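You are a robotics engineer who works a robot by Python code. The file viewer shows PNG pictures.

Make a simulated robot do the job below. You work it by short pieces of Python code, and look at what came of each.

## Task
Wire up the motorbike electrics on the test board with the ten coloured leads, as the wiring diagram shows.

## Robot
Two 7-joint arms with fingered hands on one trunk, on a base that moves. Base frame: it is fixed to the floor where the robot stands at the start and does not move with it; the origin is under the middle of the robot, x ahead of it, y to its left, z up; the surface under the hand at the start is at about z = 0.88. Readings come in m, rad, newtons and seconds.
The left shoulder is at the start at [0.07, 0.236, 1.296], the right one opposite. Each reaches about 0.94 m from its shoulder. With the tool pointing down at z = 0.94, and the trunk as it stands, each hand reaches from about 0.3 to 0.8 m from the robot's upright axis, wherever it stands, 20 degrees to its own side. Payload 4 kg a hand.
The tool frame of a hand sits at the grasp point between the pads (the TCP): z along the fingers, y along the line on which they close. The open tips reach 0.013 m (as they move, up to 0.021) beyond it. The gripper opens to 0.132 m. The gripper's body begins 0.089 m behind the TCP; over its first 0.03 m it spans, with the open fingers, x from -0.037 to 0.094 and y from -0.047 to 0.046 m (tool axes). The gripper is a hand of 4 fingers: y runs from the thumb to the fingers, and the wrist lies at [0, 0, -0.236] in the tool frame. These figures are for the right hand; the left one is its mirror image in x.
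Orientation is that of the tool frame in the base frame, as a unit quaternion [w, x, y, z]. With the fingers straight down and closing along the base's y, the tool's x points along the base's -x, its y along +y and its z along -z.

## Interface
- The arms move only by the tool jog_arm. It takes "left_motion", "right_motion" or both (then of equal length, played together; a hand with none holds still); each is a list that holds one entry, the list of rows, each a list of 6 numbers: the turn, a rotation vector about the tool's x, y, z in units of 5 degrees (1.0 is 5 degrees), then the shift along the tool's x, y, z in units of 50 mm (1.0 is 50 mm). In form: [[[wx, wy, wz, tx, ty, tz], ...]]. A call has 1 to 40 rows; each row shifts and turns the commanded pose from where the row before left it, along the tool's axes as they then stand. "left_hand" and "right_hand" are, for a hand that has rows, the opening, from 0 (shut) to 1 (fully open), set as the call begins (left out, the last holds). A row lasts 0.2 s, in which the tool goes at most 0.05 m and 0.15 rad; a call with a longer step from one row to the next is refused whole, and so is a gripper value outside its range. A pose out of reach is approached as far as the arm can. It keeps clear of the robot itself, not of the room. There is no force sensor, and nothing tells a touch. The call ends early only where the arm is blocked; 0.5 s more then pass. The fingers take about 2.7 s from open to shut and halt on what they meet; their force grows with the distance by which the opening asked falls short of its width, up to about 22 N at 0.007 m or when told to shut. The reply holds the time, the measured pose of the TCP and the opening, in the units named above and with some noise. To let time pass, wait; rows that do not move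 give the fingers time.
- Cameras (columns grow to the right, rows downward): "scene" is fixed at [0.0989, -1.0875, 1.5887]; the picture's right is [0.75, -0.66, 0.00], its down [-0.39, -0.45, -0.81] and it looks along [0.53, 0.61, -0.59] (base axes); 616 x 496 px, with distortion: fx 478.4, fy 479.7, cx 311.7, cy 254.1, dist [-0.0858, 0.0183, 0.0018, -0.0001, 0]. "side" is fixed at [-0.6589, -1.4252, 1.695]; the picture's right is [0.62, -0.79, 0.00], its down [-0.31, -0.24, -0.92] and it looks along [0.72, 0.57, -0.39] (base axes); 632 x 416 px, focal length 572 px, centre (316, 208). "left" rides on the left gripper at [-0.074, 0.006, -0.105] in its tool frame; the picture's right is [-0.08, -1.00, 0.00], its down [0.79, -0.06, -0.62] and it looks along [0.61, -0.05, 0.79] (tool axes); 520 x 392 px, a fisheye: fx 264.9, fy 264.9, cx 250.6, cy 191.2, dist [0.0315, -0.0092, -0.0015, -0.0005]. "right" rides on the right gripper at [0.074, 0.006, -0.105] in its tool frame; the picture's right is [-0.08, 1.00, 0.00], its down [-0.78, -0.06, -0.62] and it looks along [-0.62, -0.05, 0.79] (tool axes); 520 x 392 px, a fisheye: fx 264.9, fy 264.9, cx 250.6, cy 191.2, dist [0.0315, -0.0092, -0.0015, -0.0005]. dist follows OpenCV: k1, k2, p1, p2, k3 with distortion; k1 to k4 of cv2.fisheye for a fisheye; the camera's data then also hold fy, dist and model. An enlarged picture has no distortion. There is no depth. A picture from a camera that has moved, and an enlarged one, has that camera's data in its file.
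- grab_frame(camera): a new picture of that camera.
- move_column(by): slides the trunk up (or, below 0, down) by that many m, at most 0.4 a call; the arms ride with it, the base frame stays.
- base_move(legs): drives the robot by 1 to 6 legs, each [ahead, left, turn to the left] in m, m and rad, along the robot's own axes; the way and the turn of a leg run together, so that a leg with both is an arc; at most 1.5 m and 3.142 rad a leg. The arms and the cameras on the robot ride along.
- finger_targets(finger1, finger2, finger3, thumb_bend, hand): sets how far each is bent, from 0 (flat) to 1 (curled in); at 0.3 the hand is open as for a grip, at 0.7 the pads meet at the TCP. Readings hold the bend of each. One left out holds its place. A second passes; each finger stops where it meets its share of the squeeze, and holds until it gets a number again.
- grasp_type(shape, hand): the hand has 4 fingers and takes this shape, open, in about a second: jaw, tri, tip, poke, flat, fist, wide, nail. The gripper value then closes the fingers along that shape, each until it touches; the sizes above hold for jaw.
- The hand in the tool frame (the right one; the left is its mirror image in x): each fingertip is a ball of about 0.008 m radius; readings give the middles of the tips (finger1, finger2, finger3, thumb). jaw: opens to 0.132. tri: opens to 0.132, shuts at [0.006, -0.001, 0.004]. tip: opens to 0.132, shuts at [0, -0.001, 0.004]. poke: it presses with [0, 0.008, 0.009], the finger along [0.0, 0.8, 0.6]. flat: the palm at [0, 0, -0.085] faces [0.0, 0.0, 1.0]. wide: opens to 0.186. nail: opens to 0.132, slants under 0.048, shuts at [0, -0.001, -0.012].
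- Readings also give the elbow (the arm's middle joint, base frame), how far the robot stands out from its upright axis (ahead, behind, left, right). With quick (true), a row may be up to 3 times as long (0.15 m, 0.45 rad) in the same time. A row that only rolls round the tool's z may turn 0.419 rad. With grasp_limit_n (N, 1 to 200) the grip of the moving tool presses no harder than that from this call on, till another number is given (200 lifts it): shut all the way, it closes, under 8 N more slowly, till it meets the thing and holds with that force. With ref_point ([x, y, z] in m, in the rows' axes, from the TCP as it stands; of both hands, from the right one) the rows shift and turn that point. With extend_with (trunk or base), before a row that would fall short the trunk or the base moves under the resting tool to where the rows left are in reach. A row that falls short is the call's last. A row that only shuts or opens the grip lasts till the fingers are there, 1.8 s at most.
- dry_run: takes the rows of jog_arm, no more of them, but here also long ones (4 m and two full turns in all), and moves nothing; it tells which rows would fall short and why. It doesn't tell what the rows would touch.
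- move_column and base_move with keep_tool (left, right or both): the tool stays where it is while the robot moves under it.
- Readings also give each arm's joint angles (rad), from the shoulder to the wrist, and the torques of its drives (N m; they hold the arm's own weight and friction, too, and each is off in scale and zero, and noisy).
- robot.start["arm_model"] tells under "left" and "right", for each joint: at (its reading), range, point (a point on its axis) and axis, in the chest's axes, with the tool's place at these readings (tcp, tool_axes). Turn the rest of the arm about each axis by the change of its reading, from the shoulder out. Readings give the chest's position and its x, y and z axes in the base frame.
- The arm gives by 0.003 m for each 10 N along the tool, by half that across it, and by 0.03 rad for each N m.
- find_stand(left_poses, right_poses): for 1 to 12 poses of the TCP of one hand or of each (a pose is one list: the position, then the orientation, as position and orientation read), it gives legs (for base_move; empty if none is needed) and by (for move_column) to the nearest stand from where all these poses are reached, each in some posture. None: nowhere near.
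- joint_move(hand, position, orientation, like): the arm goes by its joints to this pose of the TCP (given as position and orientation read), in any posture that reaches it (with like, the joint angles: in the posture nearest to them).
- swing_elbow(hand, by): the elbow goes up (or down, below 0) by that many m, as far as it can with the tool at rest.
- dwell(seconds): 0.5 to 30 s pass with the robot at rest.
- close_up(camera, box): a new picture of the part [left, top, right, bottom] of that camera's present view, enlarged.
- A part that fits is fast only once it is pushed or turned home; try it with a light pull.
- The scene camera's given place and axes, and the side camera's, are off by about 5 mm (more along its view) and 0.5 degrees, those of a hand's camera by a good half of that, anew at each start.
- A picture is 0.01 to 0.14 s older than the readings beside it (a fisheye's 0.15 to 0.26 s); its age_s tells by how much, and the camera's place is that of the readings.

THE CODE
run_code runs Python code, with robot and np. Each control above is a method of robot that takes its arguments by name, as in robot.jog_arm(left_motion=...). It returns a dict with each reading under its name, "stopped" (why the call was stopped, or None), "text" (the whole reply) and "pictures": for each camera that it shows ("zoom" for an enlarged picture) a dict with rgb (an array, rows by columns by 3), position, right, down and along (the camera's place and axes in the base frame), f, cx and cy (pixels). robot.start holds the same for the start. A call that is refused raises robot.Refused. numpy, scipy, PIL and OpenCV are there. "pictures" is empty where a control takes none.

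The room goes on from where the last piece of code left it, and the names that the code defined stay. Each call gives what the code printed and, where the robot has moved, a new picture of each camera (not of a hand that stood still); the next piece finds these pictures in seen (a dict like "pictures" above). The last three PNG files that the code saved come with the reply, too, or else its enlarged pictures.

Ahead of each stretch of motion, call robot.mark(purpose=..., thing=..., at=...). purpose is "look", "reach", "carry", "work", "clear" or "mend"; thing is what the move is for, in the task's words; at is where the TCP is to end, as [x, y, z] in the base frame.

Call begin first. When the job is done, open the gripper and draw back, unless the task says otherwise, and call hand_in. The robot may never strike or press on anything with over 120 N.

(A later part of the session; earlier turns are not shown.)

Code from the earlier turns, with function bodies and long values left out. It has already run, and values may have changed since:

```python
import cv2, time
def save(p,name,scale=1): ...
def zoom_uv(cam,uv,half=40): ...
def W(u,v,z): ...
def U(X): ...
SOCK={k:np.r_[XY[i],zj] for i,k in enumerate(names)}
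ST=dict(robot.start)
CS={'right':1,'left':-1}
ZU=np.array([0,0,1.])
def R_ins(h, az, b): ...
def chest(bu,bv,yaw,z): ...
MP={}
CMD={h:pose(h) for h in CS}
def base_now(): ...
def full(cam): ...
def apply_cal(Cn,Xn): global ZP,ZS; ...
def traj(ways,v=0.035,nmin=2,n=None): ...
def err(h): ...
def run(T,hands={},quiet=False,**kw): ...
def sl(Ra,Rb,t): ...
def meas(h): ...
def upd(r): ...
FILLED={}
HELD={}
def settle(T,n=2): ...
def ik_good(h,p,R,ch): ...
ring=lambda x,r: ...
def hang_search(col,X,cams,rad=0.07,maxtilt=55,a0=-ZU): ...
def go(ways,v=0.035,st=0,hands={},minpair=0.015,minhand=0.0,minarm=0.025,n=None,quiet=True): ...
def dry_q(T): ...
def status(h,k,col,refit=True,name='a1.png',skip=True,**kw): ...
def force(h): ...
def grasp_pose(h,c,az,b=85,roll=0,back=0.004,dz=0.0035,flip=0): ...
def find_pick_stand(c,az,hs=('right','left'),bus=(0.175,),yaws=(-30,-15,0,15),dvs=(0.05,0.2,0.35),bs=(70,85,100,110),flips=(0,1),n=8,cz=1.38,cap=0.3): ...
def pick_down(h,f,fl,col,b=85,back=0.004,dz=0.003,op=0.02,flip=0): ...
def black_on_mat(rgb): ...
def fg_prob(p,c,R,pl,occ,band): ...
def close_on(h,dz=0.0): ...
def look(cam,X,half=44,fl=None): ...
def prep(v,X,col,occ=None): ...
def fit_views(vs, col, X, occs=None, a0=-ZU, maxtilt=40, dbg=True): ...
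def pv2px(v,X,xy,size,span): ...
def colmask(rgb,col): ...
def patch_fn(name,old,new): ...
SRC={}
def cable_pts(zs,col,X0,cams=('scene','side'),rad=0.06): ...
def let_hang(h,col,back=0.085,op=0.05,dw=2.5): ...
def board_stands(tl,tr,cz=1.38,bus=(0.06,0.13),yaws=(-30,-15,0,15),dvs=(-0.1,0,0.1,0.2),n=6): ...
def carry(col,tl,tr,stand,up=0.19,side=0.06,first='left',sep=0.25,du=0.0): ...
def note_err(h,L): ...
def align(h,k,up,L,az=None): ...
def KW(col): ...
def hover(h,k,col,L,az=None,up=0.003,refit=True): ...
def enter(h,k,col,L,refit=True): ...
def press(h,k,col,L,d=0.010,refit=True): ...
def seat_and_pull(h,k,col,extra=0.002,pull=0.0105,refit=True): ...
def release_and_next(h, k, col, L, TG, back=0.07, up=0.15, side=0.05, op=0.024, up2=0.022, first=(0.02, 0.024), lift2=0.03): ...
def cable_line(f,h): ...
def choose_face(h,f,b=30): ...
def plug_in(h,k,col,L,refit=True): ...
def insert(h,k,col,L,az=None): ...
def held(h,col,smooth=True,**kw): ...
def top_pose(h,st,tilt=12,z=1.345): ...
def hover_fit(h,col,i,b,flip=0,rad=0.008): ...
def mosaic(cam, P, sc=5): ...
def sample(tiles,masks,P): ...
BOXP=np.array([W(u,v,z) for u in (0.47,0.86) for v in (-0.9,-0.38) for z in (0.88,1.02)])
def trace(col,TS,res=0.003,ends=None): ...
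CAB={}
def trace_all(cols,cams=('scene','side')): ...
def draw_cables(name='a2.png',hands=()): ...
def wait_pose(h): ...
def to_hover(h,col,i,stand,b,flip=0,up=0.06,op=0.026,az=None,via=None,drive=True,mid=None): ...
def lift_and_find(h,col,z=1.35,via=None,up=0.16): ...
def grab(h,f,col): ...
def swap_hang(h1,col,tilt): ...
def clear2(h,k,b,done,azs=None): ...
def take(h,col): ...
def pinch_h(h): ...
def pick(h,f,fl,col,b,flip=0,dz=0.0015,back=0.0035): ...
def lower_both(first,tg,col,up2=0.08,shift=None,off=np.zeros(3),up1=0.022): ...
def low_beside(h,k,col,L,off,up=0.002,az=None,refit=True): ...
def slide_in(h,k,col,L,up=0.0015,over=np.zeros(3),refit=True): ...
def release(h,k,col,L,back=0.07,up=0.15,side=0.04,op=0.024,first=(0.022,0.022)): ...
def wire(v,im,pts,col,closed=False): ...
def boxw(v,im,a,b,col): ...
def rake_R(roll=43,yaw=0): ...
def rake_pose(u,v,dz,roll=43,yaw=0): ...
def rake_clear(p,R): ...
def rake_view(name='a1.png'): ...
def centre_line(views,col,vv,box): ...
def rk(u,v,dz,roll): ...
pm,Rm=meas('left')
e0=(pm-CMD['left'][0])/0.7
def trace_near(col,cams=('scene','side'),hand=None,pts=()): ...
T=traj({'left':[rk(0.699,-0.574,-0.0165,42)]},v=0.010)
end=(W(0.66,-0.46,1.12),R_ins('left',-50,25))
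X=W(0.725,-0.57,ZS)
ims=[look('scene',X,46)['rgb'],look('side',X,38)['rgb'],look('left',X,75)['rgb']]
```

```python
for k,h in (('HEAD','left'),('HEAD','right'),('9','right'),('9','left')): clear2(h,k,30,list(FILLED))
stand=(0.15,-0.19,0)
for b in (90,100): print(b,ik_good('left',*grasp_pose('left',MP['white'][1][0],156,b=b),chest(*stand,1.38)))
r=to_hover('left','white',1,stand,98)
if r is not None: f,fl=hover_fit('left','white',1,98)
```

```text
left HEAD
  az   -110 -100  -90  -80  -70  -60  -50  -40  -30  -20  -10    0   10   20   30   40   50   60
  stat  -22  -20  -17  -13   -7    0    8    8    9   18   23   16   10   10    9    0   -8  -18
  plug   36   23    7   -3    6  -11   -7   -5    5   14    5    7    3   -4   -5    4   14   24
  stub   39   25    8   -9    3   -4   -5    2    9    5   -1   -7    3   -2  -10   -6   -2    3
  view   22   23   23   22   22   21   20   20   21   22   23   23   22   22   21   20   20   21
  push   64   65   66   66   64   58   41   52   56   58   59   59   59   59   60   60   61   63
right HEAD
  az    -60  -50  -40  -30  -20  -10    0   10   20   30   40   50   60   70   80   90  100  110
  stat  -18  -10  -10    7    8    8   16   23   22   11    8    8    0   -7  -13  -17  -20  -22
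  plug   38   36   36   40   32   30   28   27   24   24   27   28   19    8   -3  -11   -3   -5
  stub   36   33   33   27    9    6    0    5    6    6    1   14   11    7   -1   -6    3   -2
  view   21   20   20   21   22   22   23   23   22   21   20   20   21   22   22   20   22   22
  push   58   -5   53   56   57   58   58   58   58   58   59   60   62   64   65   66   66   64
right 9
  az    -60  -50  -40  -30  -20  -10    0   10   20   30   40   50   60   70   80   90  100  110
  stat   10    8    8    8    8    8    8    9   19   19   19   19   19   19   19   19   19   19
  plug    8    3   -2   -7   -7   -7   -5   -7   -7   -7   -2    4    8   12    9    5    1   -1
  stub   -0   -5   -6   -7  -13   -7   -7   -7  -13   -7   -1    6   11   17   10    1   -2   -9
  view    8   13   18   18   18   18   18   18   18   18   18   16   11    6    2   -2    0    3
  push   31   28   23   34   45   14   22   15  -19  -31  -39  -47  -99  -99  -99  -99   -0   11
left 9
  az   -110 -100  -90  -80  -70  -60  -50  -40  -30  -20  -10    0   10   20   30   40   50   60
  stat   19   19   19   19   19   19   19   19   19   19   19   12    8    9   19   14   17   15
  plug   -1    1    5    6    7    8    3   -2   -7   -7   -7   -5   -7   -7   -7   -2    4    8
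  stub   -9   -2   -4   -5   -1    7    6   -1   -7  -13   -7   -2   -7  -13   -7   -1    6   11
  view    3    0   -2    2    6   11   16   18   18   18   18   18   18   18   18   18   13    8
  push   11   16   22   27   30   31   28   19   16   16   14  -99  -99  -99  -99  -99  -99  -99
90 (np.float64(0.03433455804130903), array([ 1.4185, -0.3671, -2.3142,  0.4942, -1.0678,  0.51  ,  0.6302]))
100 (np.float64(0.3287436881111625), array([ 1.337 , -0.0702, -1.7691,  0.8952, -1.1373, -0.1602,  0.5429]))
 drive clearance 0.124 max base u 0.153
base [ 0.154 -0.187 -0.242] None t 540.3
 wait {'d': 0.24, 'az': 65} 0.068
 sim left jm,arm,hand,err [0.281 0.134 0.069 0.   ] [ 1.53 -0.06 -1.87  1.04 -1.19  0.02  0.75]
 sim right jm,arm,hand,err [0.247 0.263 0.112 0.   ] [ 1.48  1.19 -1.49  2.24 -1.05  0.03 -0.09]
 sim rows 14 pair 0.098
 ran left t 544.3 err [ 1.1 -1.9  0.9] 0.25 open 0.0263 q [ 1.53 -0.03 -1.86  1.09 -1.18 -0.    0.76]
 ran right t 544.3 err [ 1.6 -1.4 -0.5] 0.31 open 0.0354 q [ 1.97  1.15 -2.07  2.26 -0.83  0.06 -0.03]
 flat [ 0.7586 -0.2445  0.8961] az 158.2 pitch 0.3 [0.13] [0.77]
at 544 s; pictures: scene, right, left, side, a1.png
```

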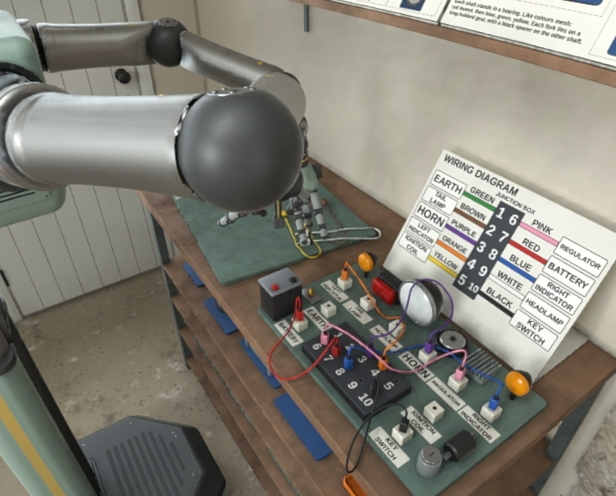

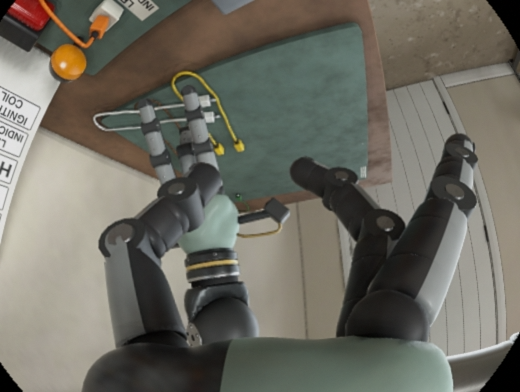

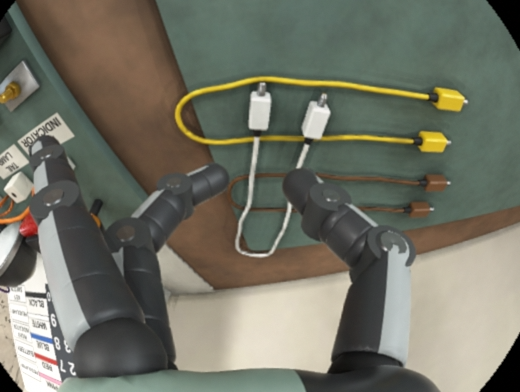

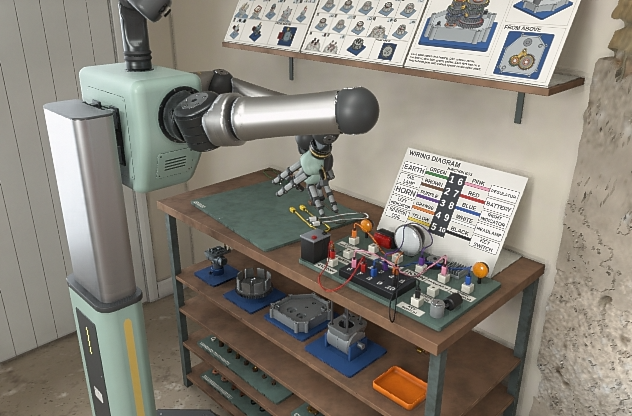

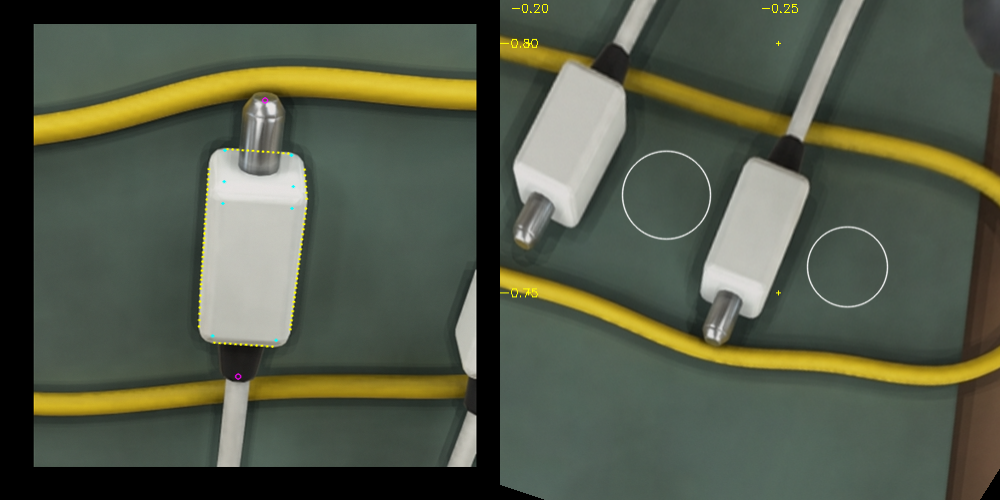

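```python
if pick('left',f,fl,'white',98):
    R0=CMD['left'][1]; top=top_pose('left',base_now(),12,1.365)
    f=lift_and_find('left','white',z=1.365,via=[(W(0.765,-0.245,0.96),R0),(W(0.785,-0.235,1.10),sl(R0,top[1],0.25))])
```

```text
ran left t 546.6 err [-0.4 -2.4  3.5] 0.31 open 0.0205 q [ 1.42 -0.08 -1.92  0.95 -1.1  -0.03  0.7 ]
 pinch in plug axes [-2.6 -1.2  4. ] [0.16] [0.76] tq [19.07, -2.64, 6.2, 0.87, 0.55, -0.09, -0.09]
  height 3.3
 grip left t 548.1 open 0.0133 [0.04, 0.67, 0.02, 0.66] [-0.0004, 0.0146, 0.0042] [0.0004, -0.0165, 0.0027]
 sim left jm,arm,hand,err [0.229 0.075 0.011 0.   ] [ 2.49  0.4  -2.01  1.65 -1.24  0.76  0.41]
 sim rows 20 pair 0.084
 dry: every row is in reach
 ran left t 552.8 err [-0.8 -0.4  0.8] 0.13 open 0.0103 q [ 2.5   0.42 -1.99  1.66 -1.25  0.76  0.41]
left 556.1 0.0103 tip [0.25, 0.68, 0.27, 0.67] [[-0.0229, 0.079, 0.0044], [-0.0004, 0.0112, 0.0051], [0.0231, 0.0775, 0.0039], [0.0, -0.0134, 0.0028]]
 cands [(3056, 4, 41), (3232, 8, 42), (3267, 6, 3), (3808, 24, 18)]
 hang [ 0.72   -0.1486  0.9717] ['scene', 'side', 'left', 'right'] [14.26, 6.27, 1.85, 7.22] tilt 3.6 toward -147 n az 41.0
at 556 s; pictures: scene, left, side, a1.png
```

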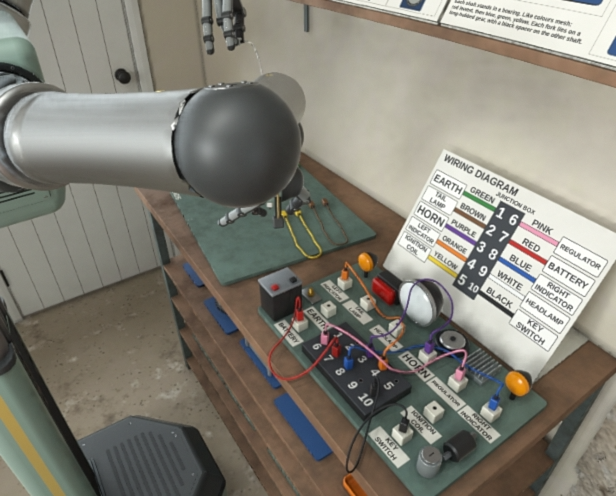

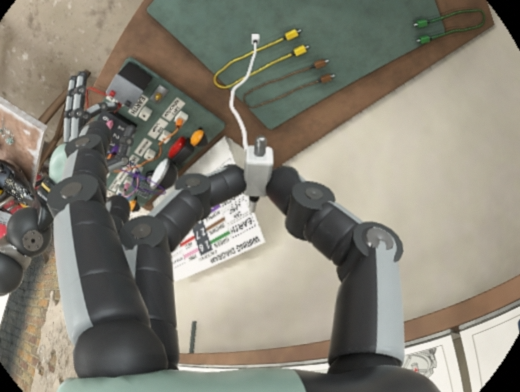

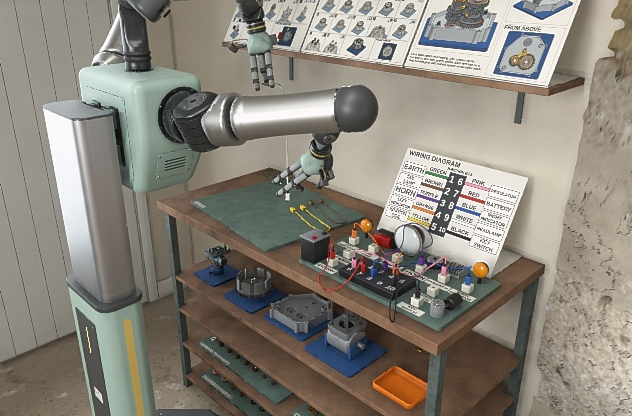

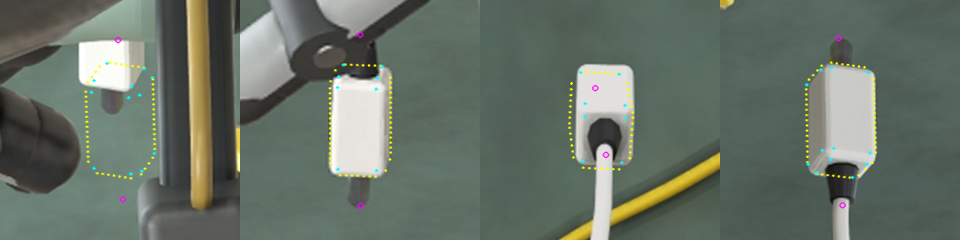

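```python
f=hang_search('white',f['c'],['side','left','right'],rad=0.03)
ok=grab('right',f,'white'); print(ok)
```

```text
cands [(220, 4, 47), (288, 4, 48), (458, 4, 41), (597, 9, 47)]
 hang [ 0.7205 -0.1454  0.9777] ['side', 'left', 'right'] [0.39, 1.18, 1.31] tilt 3.6 toward 173 n az 47.1
 faces [(0.13, 47, 0.53, 0.095, 0.089, 0.001), (-1.28, -43, 0.05, 0.118, 0.088, -0.007)]
 sim right jm,arm,hand,err [0.263 0.205 0.094 0.   ] [ 1.34  0.49 -1.61  1.8  -0.98 -0.39  0.34]
 sim rows 12 pair 0.107
 dry: every row is in reach
 ran right t 559.4 err [ 1.1 -1.4  0.4] 0.23 open 0.0354 q [ 1.64  0.43 -2.02  1.85 -0.7  -0.26  0.51]
 hang [ 0.7224 -0.1494  0.9775] ['right', 'scene', 'side', 'left'] [175.6 172.1 164.5 179.4] tilt 3.2 toward 137 n az 43.6
 depth 178.1 sd 1.3
 dry: every row is in reach
 ran right t 560.9 err [ 2.8 -0.6  1. ] 0.22 open 0.0267 q [ 1.62  0.34 -2.    1.74 -0.69 -0.27  0.56]
 hang [ 0.7216 -0.148   0.9777] ['right', 'scene', 'side', 'left'] [138.9 138.6 141.3 140.1] tilt 3.0 toward 137 n az 44.0
 depth 139.7 sd 1.2
 pinch in plug axes [-4.2  2.  -1.7] by last look [-4.3  0.5 -2.1]
 grip right t 562.3 open 0.008 [0.06, 0.69, 0.06, 0.67] [0.0001, 0.0097, 0.0054] [0.0001, -0.0135, 0.0024]
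 held right b 30.0 side -0.9 pinch [-3.4 -0.5 -3. ] tip [14.8 -1.9 24.1] dd -1.5 q [5.8, 4.6, 3.0] 0.6 2.0
True
at 563 s; pictures: scene, right, side, a1.png, a2.png
```

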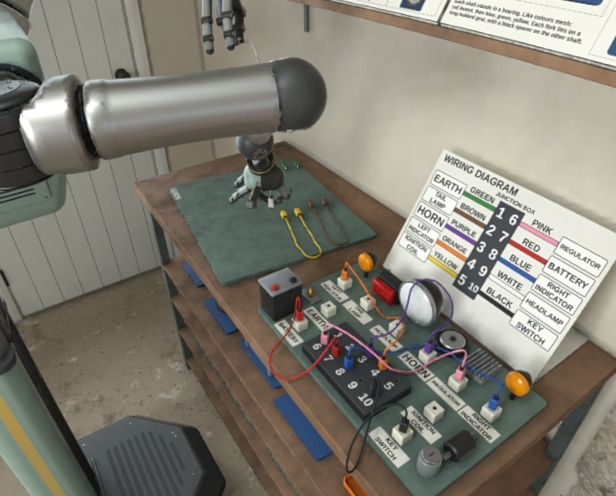

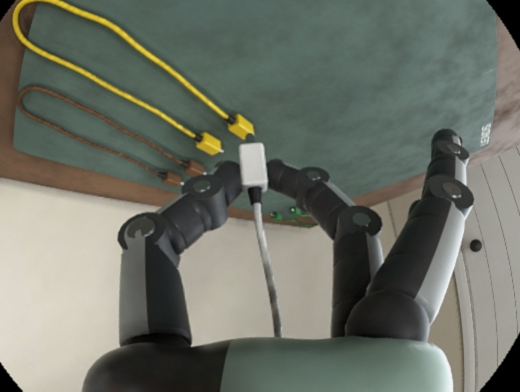

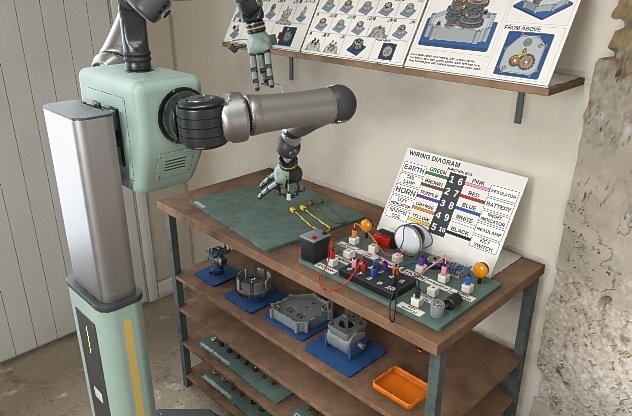

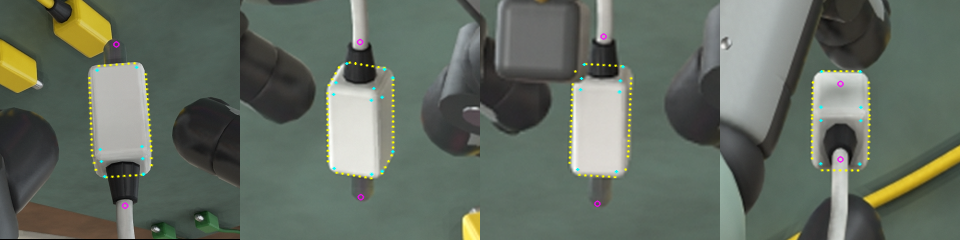

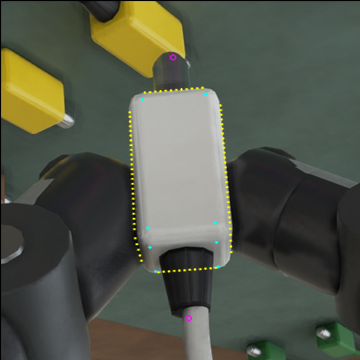

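```python
fA=swap_hang('left','white',58)
```

```text
sim right jm,arm,hand,err [0.257 0.156 0.093 0.   ] [ 2.39  0.39 -1.95  1.7  -1.2   0.65  0.5 ]
 sim left jm,arm,hand,err [0.233 0.157 0.105 0.   ] [ 0.93  0.75 -1.42  1.95 -0.31 -0.41 -0.4 ]
 sim rows 17 pair 0.049
 span 0.373 0.384
 dry: every row is in reach
 ran right t 567.3 err [ 1.8 -1.   0.1] 0.38 open 0.0079 q [ 2.38  0.4  -1.91  1.7  -1.24  0.64  0.49]
 ran left t 567.3 err [ 1.5  0.7 -0.4] 0.28 open 0.0103 q [ 1.48  0.66 -2.14  1.97  0.08 -0.39 -0.12]
 grip left t 569.3 open 0.0488 [0.0, 0.55, 0.02, 0.55] [0.0008, 0.0329, 0.005] [-0.0004, -0.0338, 0.0047]
 cands [(831, 12, 60), (841, 12, 59), (860, 12, 59), (872, 12, 59)]
 hang [ 0.6848 -0.2137  0.9763] ['scene', 'side', 'left', 'right'] [0.62, 0.27, 0.57, 0.97] tilt 12.1 toward -142 n az 59.6
at 574 s; pictures: scene, right, left, side, a1.png
```

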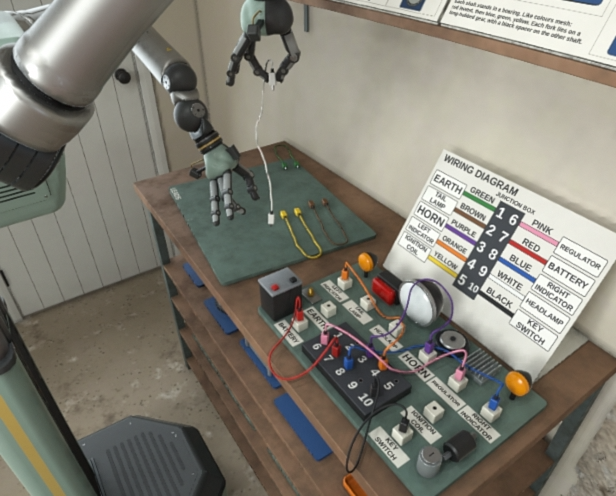

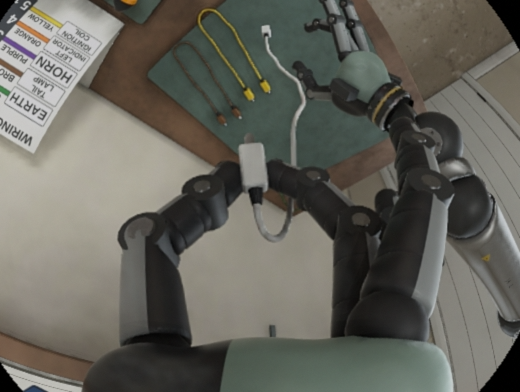

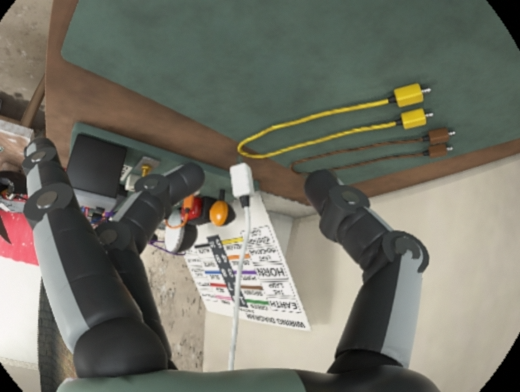

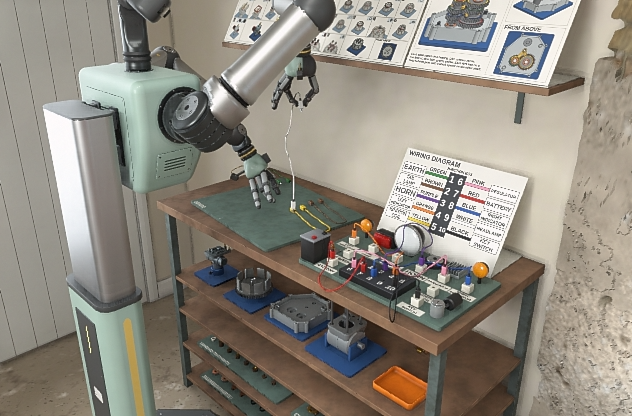

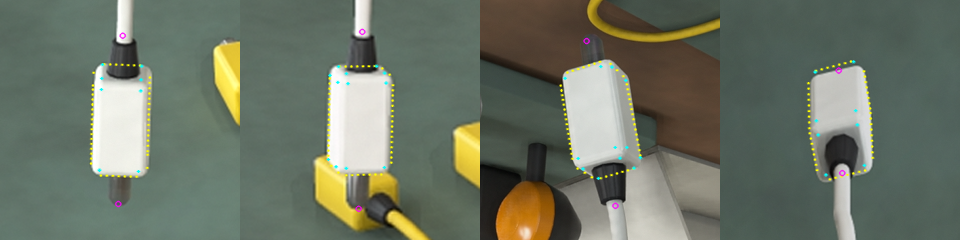

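```python
ok=grab('left',fA,'white'); print(ok)
TL=('HEAD',-28); TR=('9',66); TG={'left':TL,'right':TR}
stand=board_stands(TL,TR,bus=(0.10,0.16),yaws=(-15,0,15),dvs=(-0.1,0,0.1,0.2))
```

```text
faces [(0.28, -31, 0.51, 0.059, 0.085, 0.007), (0.23, -120, 0.49, 0.129, 0.087, 0.022), (-0.53, 60, 0.07, -0.038, 0.087, -0.013)]
 sim left jm,arm,hand,err [0.45  0.253 0.092 0.   ] [ 1.33  0.57 -1.62  1.98 -1.01 -0.45  0.76]
 sim rows 9 pair 0.073
 dry: every row is in reach
 ran left t 575.8 err [-0.6 -0.4 -0.3] 0.28 open 0.0358 q [ 1.68  0.49 -2.05  2.02 -0.7  -0.35  0.9 ]
 hang [ 0.6857 -0.2145  0.9745] ['left', 'scene', 'side', 'right'] [175.4 172.7 172.4 173.6] tilt 10.5 toward -145 n az 56.6
 depth 172.9 sd 0.8
 dry: every row is in reach
 ran left t 577.9 err [-0.9 -0.1  1.7] 0.25 open 0.0256 q [ 1.66  0.4  -2.05  1.86 -0.7  -0.29  0.84]
  scene partly hidden 0.58
 hang [ 0.6882 -0.2145  0.9743] ['left'] [136.8] tilt 13.7 toward -166 n az 58.3
 depth 134.8 sd 4.0
 pinch in plug axes [-5.4  0.5  0.3] by last look [-6.3 -0.7 -0.5]
 grip left t 579.4 open 0.0089 [0.12, 0.68, 0.11, 0.68] [0.0004, 0.0134, 0.0048] [0.0001, -0.0114, 0.0035]
 held left b 33.1 side -3.5 pinch [-3.7 -2.5 -2.5] tip [-15.6  -0.   24. ] dd -3.1 q [4.6, 3.7, 2.7] 0.7 2.6
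True
(0.336, 0.39, [1.35, 1.91], (0.1, -0.54, 0))
(0.326, 0.42, [1.53, 1.87], (0.1, -0.64, 0))
(0.316, 0.45, [1.62, 1.75], (0.1, -0.74, 0))
(0.316, 0.36, [1.84, 1.93], (0.16, -0.74, 0))
(0.311, 0.34, [1.52, 1.67], (0.1, -0.49, -15))
(0.31, 0.33, [1.06, 1.86], (0.1, -0.44, 0))
at 579 s; pictures: scene, left, side, a1.png, a2.png
```

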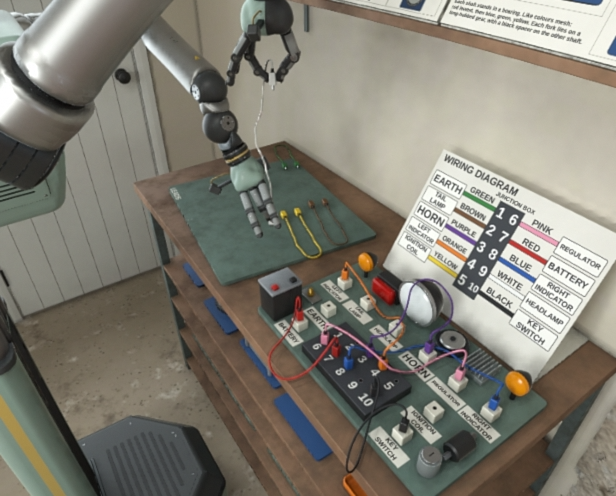

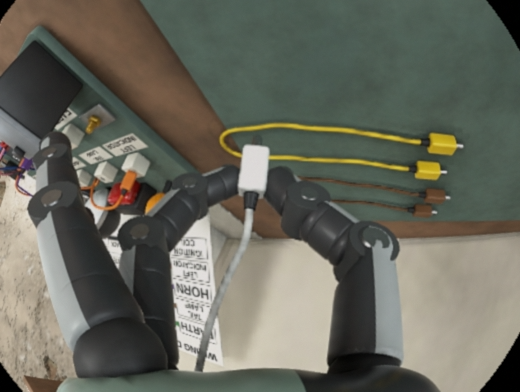

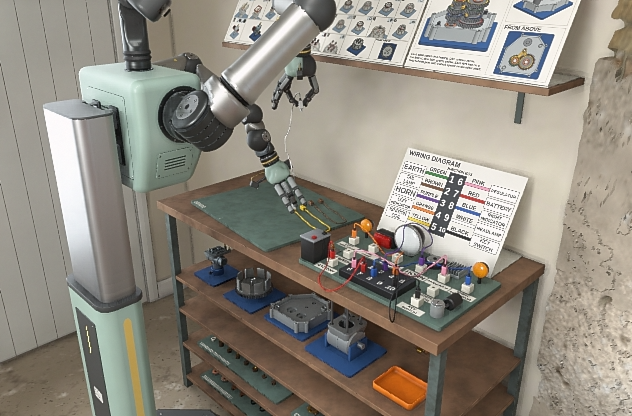

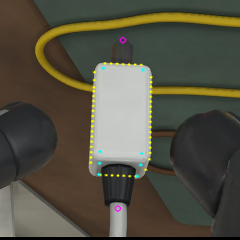

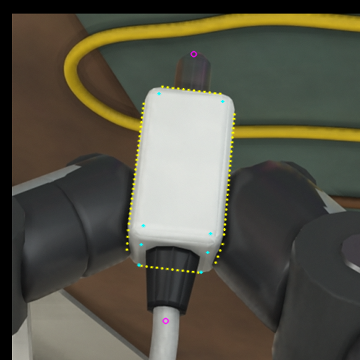

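```python
import inspect
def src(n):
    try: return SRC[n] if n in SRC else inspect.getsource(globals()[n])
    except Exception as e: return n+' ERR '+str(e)
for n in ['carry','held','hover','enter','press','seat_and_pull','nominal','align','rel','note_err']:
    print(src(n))
```

```text
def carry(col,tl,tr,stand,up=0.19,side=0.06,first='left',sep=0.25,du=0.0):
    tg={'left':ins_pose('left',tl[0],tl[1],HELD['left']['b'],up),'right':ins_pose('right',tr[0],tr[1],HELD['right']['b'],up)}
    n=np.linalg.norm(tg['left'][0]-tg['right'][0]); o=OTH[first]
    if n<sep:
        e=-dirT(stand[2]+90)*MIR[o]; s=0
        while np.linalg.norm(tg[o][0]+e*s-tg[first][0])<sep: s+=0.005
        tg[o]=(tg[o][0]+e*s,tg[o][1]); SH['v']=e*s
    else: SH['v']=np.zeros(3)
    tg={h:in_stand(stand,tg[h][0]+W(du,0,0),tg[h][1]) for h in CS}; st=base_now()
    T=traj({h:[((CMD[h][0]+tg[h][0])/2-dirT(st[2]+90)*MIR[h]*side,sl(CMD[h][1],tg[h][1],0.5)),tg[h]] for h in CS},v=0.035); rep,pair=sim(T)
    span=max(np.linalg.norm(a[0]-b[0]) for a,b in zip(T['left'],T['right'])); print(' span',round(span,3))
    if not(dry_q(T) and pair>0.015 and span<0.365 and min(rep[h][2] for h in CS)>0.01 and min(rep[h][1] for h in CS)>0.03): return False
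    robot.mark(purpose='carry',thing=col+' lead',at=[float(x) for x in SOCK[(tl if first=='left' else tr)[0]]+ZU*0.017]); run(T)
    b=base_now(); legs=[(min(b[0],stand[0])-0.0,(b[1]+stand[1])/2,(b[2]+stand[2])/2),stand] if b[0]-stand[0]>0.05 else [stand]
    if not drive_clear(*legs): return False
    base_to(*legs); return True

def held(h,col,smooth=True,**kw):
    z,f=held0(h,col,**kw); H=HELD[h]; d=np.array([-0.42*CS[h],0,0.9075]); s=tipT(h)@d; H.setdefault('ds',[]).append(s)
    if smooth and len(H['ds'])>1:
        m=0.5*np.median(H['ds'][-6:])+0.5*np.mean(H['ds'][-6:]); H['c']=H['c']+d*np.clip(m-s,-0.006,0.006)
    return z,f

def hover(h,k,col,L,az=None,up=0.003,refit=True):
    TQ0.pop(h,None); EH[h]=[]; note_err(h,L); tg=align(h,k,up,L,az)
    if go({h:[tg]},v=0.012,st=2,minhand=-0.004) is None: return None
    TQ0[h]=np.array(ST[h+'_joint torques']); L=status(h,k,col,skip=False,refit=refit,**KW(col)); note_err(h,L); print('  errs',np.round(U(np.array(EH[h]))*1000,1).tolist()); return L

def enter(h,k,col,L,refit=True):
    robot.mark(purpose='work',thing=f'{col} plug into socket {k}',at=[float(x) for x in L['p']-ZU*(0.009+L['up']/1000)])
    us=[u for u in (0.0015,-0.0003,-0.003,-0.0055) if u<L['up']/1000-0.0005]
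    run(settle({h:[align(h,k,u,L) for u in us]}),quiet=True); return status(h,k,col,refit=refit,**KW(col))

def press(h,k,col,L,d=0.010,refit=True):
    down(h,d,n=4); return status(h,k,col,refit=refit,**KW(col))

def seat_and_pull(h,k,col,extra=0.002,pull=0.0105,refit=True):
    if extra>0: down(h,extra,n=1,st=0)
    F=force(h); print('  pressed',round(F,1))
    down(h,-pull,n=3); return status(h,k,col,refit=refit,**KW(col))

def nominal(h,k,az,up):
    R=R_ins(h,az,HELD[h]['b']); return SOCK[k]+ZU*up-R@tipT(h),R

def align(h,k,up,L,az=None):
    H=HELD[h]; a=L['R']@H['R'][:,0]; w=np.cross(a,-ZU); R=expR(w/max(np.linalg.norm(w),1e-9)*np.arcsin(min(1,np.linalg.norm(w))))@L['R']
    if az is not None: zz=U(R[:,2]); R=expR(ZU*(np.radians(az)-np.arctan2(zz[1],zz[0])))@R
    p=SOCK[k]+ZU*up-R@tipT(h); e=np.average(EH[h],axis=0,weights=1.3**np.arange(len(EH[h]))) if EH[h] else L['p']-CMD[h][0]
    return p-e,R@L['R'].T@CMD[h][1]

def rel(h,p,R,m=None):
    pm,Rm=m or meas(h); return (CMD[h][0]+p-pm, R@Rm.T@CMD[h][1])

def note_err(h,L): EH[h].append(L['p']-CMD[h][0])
at 579 s; pictures: none, as the robot has not moved
```

```python
TL=('HEAD',-28); TR=('9',66); TG={'left':TL,'right':TR}
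clear2('left','HEAD',33,list(FILLED)+['9'],azs=np.arange(-80,41,10))
clear2('right','9',30,list(FILLED))
stand=board_stands(TL,TR,bus=(0.10,0.14),yaws=(-10,0,10),dvs=(0,0.04,0.08))
draw_cables('a2.png')
print({h:np.round(U(CMD[h][0]),3) for h in CS})
save(full('scene')['rgb'],'a1.png')
```

```text
left HEAD
  az    -80  -70  -60  -50  -40  -30  -20  -10    0   10   20   30   40
  stat  -12   -6    1    7    7    8   17   22   15    9    9    8    2
  plug   -2    5  -11   -8   -5    4   15    5    7    2   -5   -5    2
  stub   -8    2   -4   -6    2    7   -1   -2   -8   -4   -1   -9   -8
  view   22   21   20   20   20   20   21   22   22   22   21   20   20
  push   66   64   58   43   52   56   58   59   59   59   59   60   60
right 9
  az    -60  -50  -40  -30  -20  -10    0   10   20   30   40   50   60   70   80   90  100  110
  stat   10    8    8    8    8    8    8    9   19   19   19   19   19   19   19   19   19   19
  plug    8    3   -2   -7   -7   -7   -5   -7   -7   -7   -2    4    8   12    9    5    1   -1
  stub   -0   -5   -6   -7  -13   -7   -7   -7  -13   -7   -1    6   11   17   10    1   -2   -9
  view    8   13   18   18   18   18   18   18   18   18   18   16   11    6    2   -2    0    3
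  push   31   28   23   34   45   14   22   15  -19  -31  -39  -47  -99  -99  -99  -99   -0   11
(0.334, 0.39, [1.4, 1.91], (0.1, -0.56, 0))
(0.33, 0.4, [1.47, 1.9], (0.1, -0.6, 0))
(0.326, 0.42, [1.53, 1.87], (0.1, -0.64, 0))
(0.324, 0.36, [1.35, 1.74], (0.1, -0.46, -10))
(0.324, 0.34, [1.5, 1.88], (0.14, -0.46, -10))
(0.32, 0.36, [1.45, 1.76], (0.1, -0.5, -10))
{'right': array([ 0.684, -0.25 ,  1.32 ]), 'left': array([ 0.687, -0.213,  0.983])}
at 579 s; pictures: a2.png, a1.png
```

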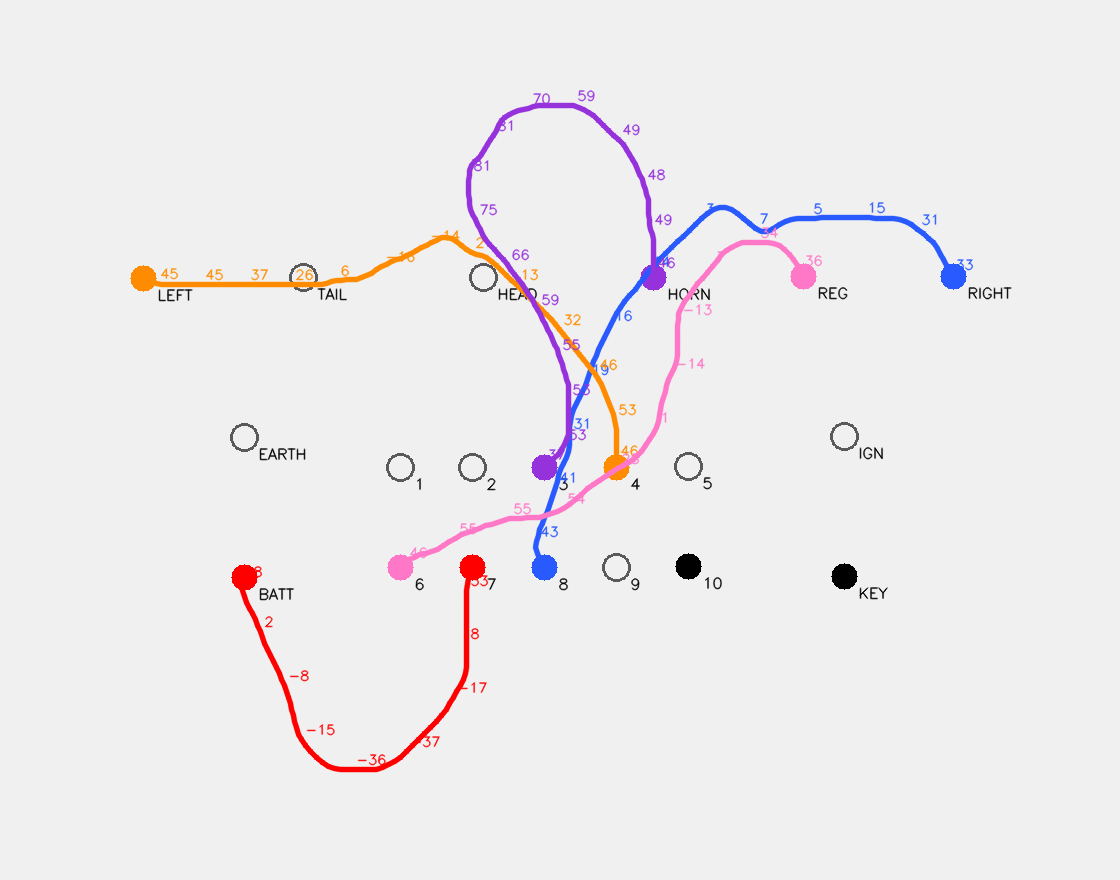

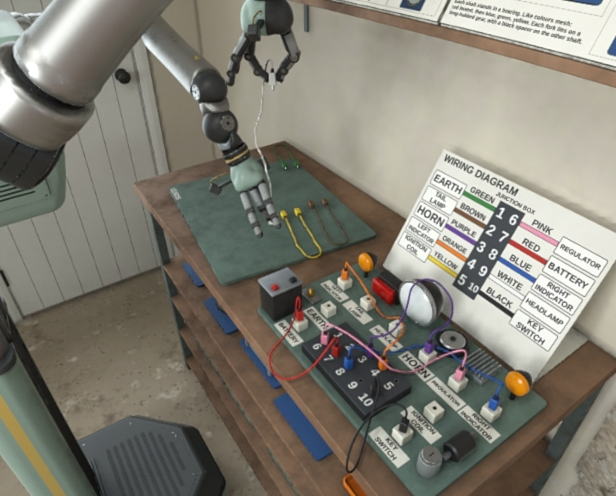

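```python
stand=(0.11,-0.56,0)
s=HELD['left']['ds'][0]; HELD['left']['ds']=[s+0.002]*3
ok=carry('white',TL,TR,stand,first='right',du=-0.02); print(ok)
print({h:np.round(U(CMD[h][0]),3) for h in CS})
```

```text
sim right jm,arm,hand,err [0.264 0.16  0.138 0.   ] [ 1.74  0.99 -1.69  2.25 -1.01  0.02  0.13]
 sim left jm,arm,hand,err [0.375 0.173 0.089 0.   ] [ 1.68  0.72 -1.65  1.93 -1.09 -0.3   0.67]
 sim rows 10 pair 0.055
 span 0.329
 ran right t 581.9 err [ 3.4 -2.2 -0.5] 0.27 open 0.0079 q [ 2.06  0.94 -2.08  2.26 -0.78  0.07  0.18]
 ran left t 581.9 err [-0.8 -1.8 -0.4] 0.36 open 0.0089 q [ 1.98  0.66 -2.05  1.98 -0.84 -0.2   0.78]
 drive clearance 0.138 max base u 0.154
base [ 0.108 -0.571 -0.185] None t 584.9
True
{'right': array([ 0.578, -0.679,  1.127]), 'left': array([ 0.718, -0.469,  1.128])}
at 585 s; pictures: scene, right, left, side
```

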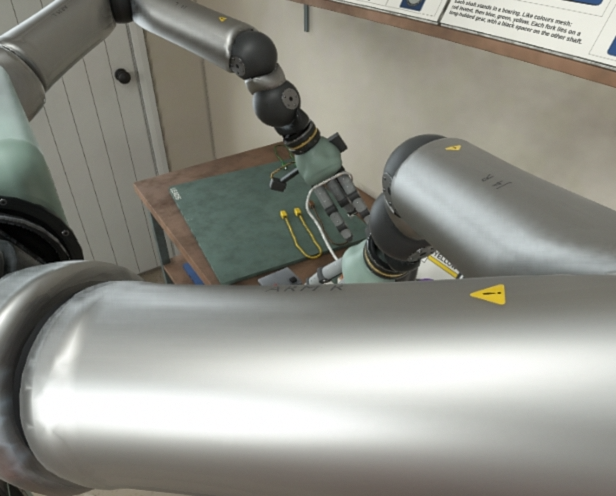

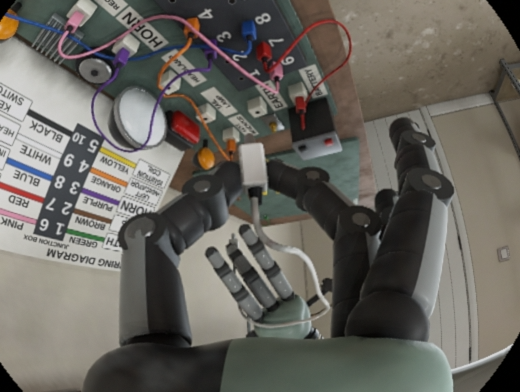

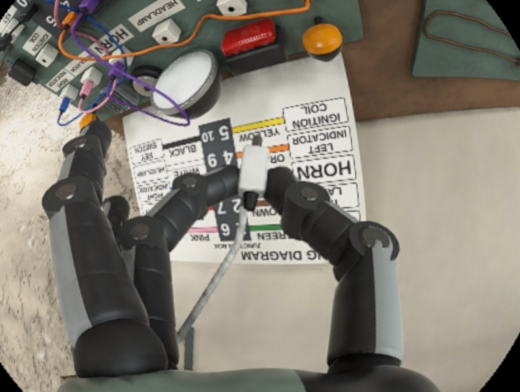

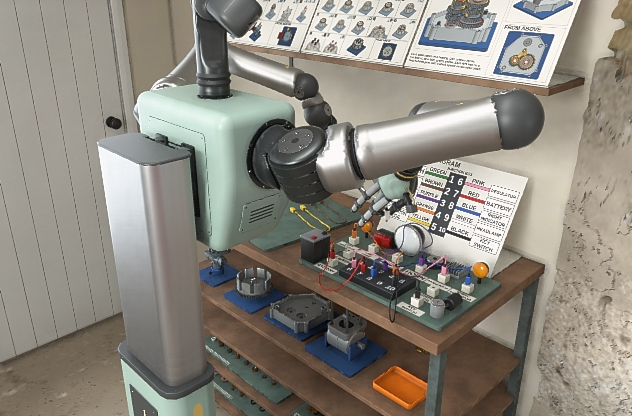

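```python
a=zoom_uv('scene',(335,205),80); b=zoom_uv('right',(275,280),100); c=zoom_uv('left',(215,270),140)
save(a,'a1.png'); save(b,'a2.png'); save(c,'a3.png')
print(force('left'),force('right'))
for h in CS: print(h,np.round(U(CMD[h][0]),3),np.round(U(CMD[h][1].T),2).tolist())
```

```text
0.0 0.0
right [ 0.578 -0.679  1.127] [[-0.36, -0.79, -0.5], [-0.91, 0.41, 0.01], [0.2, 0.46, -0.86]]
left [ 0.718 -0.469  1.128] [[0.74, -0.39, 0.55], [-0.47, -0.88, 0.0], [0.48, -0.26, -0.84]]
at 585 s; pictures: a1.png, a2.png, a3.png
```

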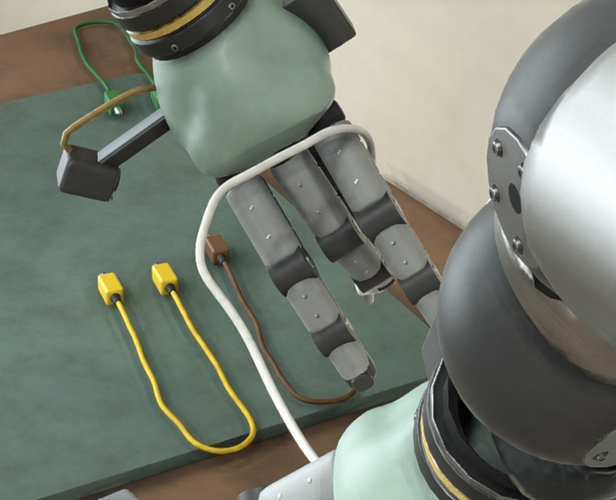

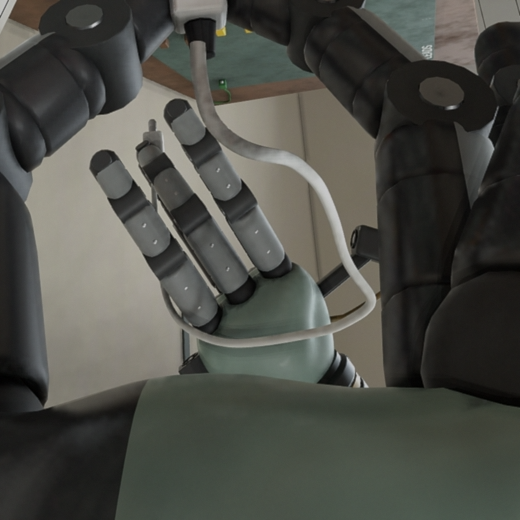

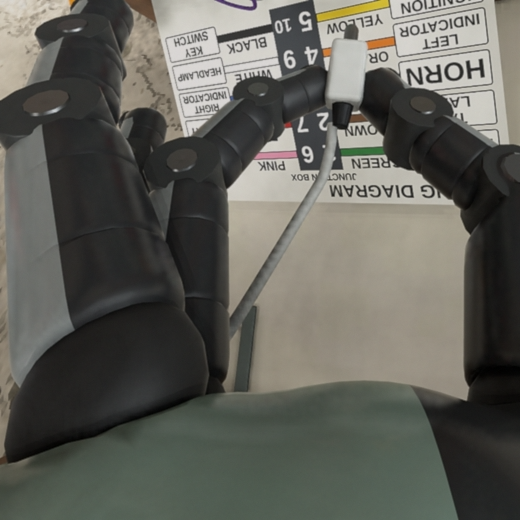

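```python
r=lower_both('right',TG,'white',up2=0.115,shift=W(-0.015,0.10,0))
if r is not None:
    L=status('right','9','white',skip=False)
    print({h:np.round(U(CMD[h][0]),3) for h in CS})
```

```text
held right b 29.5 side -2.6 pinch [-2.6 -0.2 -3.9] tip [14.9 -2.2 23.1] dd -1.7 q [3.2, 4.6, 2.7] 0.7 2.3
 held left b 32.8 side -3.6 pinch [-2.5 -2.4 -4.6] tip [-16.7  -0.1  21.8] dd -6.4 q [2.0, 3.2, 3.0] 0.7 2.4
 sim right jm,arm,hand,err [0.278 0.201 0.037 0.   ] [ 1.18  0.89 -1.53  2.   -0.9  -0.25 -0.23]
 sim left jm,arm,hand,err [0.442 0.217 0.09  0.   ] [ 1.52  0.61 -1.64  1.83 -1.02 -0.43  0.62]
 sim rows 10 pair 0.103
 ran right t 589.2 err [-0.8  0.7 -0.2] 0.27 open 0.105 q [ 1.63  0.81 -2.15  2.03 -0.54 -0.17 -0.09]
 ran left t 589.2 err [-0.5  2.3 -0.3] 0.53 open 0.1034 q [ 1.83  0.54 -2.09  1.88 -0.73 -0.32  0.77]
 held right b 29.5 side -2.3 pinch [-2.8 -0.2 -3.5] tip [14.8 -2.2 23.4] dd -0.7 q [4.1, 4.7, 2.7] 0.7 1.8
  9: up0 21.7 fwd 0.8 lat 1.5 up 21.2 tilt f0.4 l-2.4 holes 4 F 0.0
{'right': array([ 0.595, -0.667,  0.966]), 'left': array([ 0.726, -0.505,  1.061])}
at 589 s; pictures: scene, right, left, side, a1.png
```

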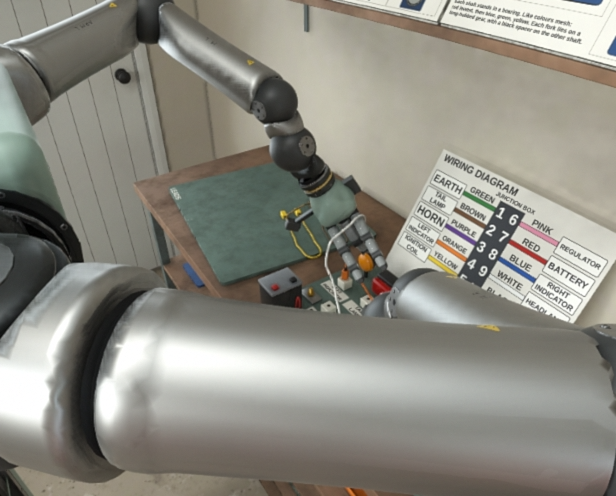

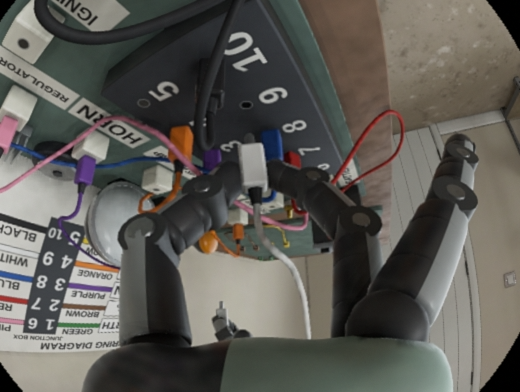

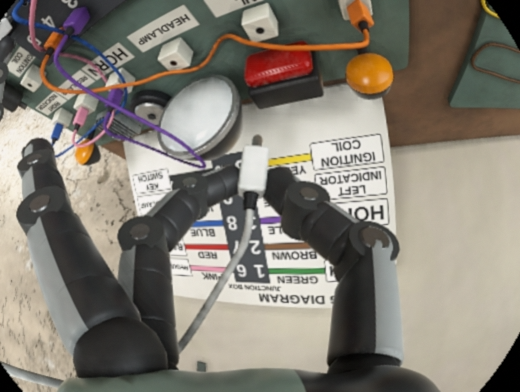

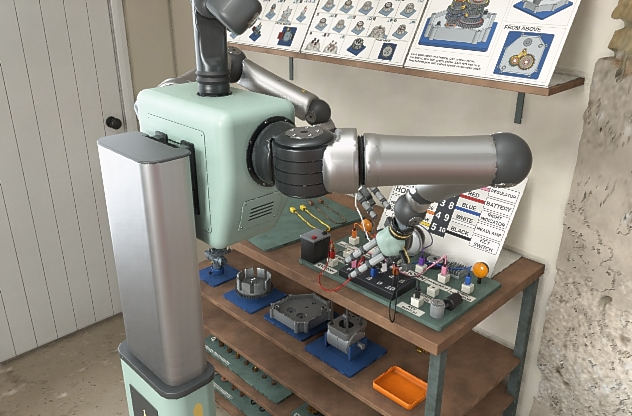

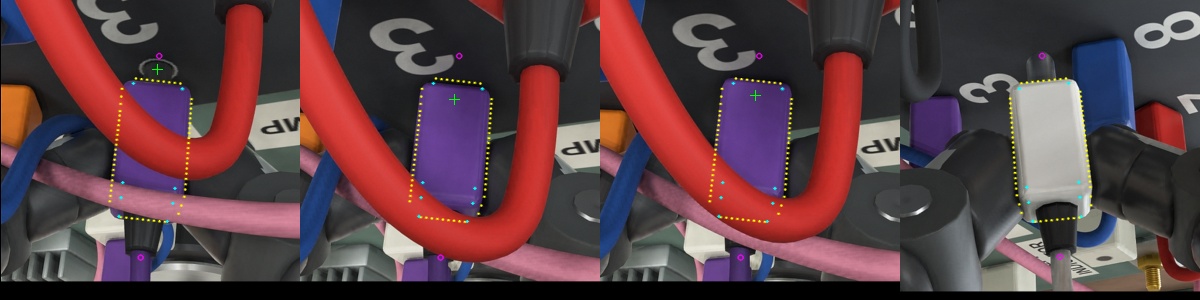

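```python
L=hover('right','9','white',L)
print(np.round(np.array(HELD['right']['ds'])*1000,1))
save(zoom_uv('right',(256,150),70),'a2.png')
save(look('side',SOCK['9']+ZU*0.02,40)['rgb'],'a3.png')
```

```text
held right b 29.3 side -2.4 pinch [-2.6 -0.2 -3.8] tip [14.8 -2.2 23.2] dd -0.8 q [2.9, 4.8, 2.7] 0.7 2.0
  9: up0 3.8 fwd 0.3 lat 0.4 up 3.6 tilt f0.1 l-0.2 holes 3 F 0.0
  errs [[-1.3, 1.3, -0.2], [-1.6, 2.0, 0.1]]
[17.3 17.3 15.7 14.7 14.7 15.1 14.8]
at 590 s; pictures: scene, right, side, a1.png, a2.png, a3.png
```

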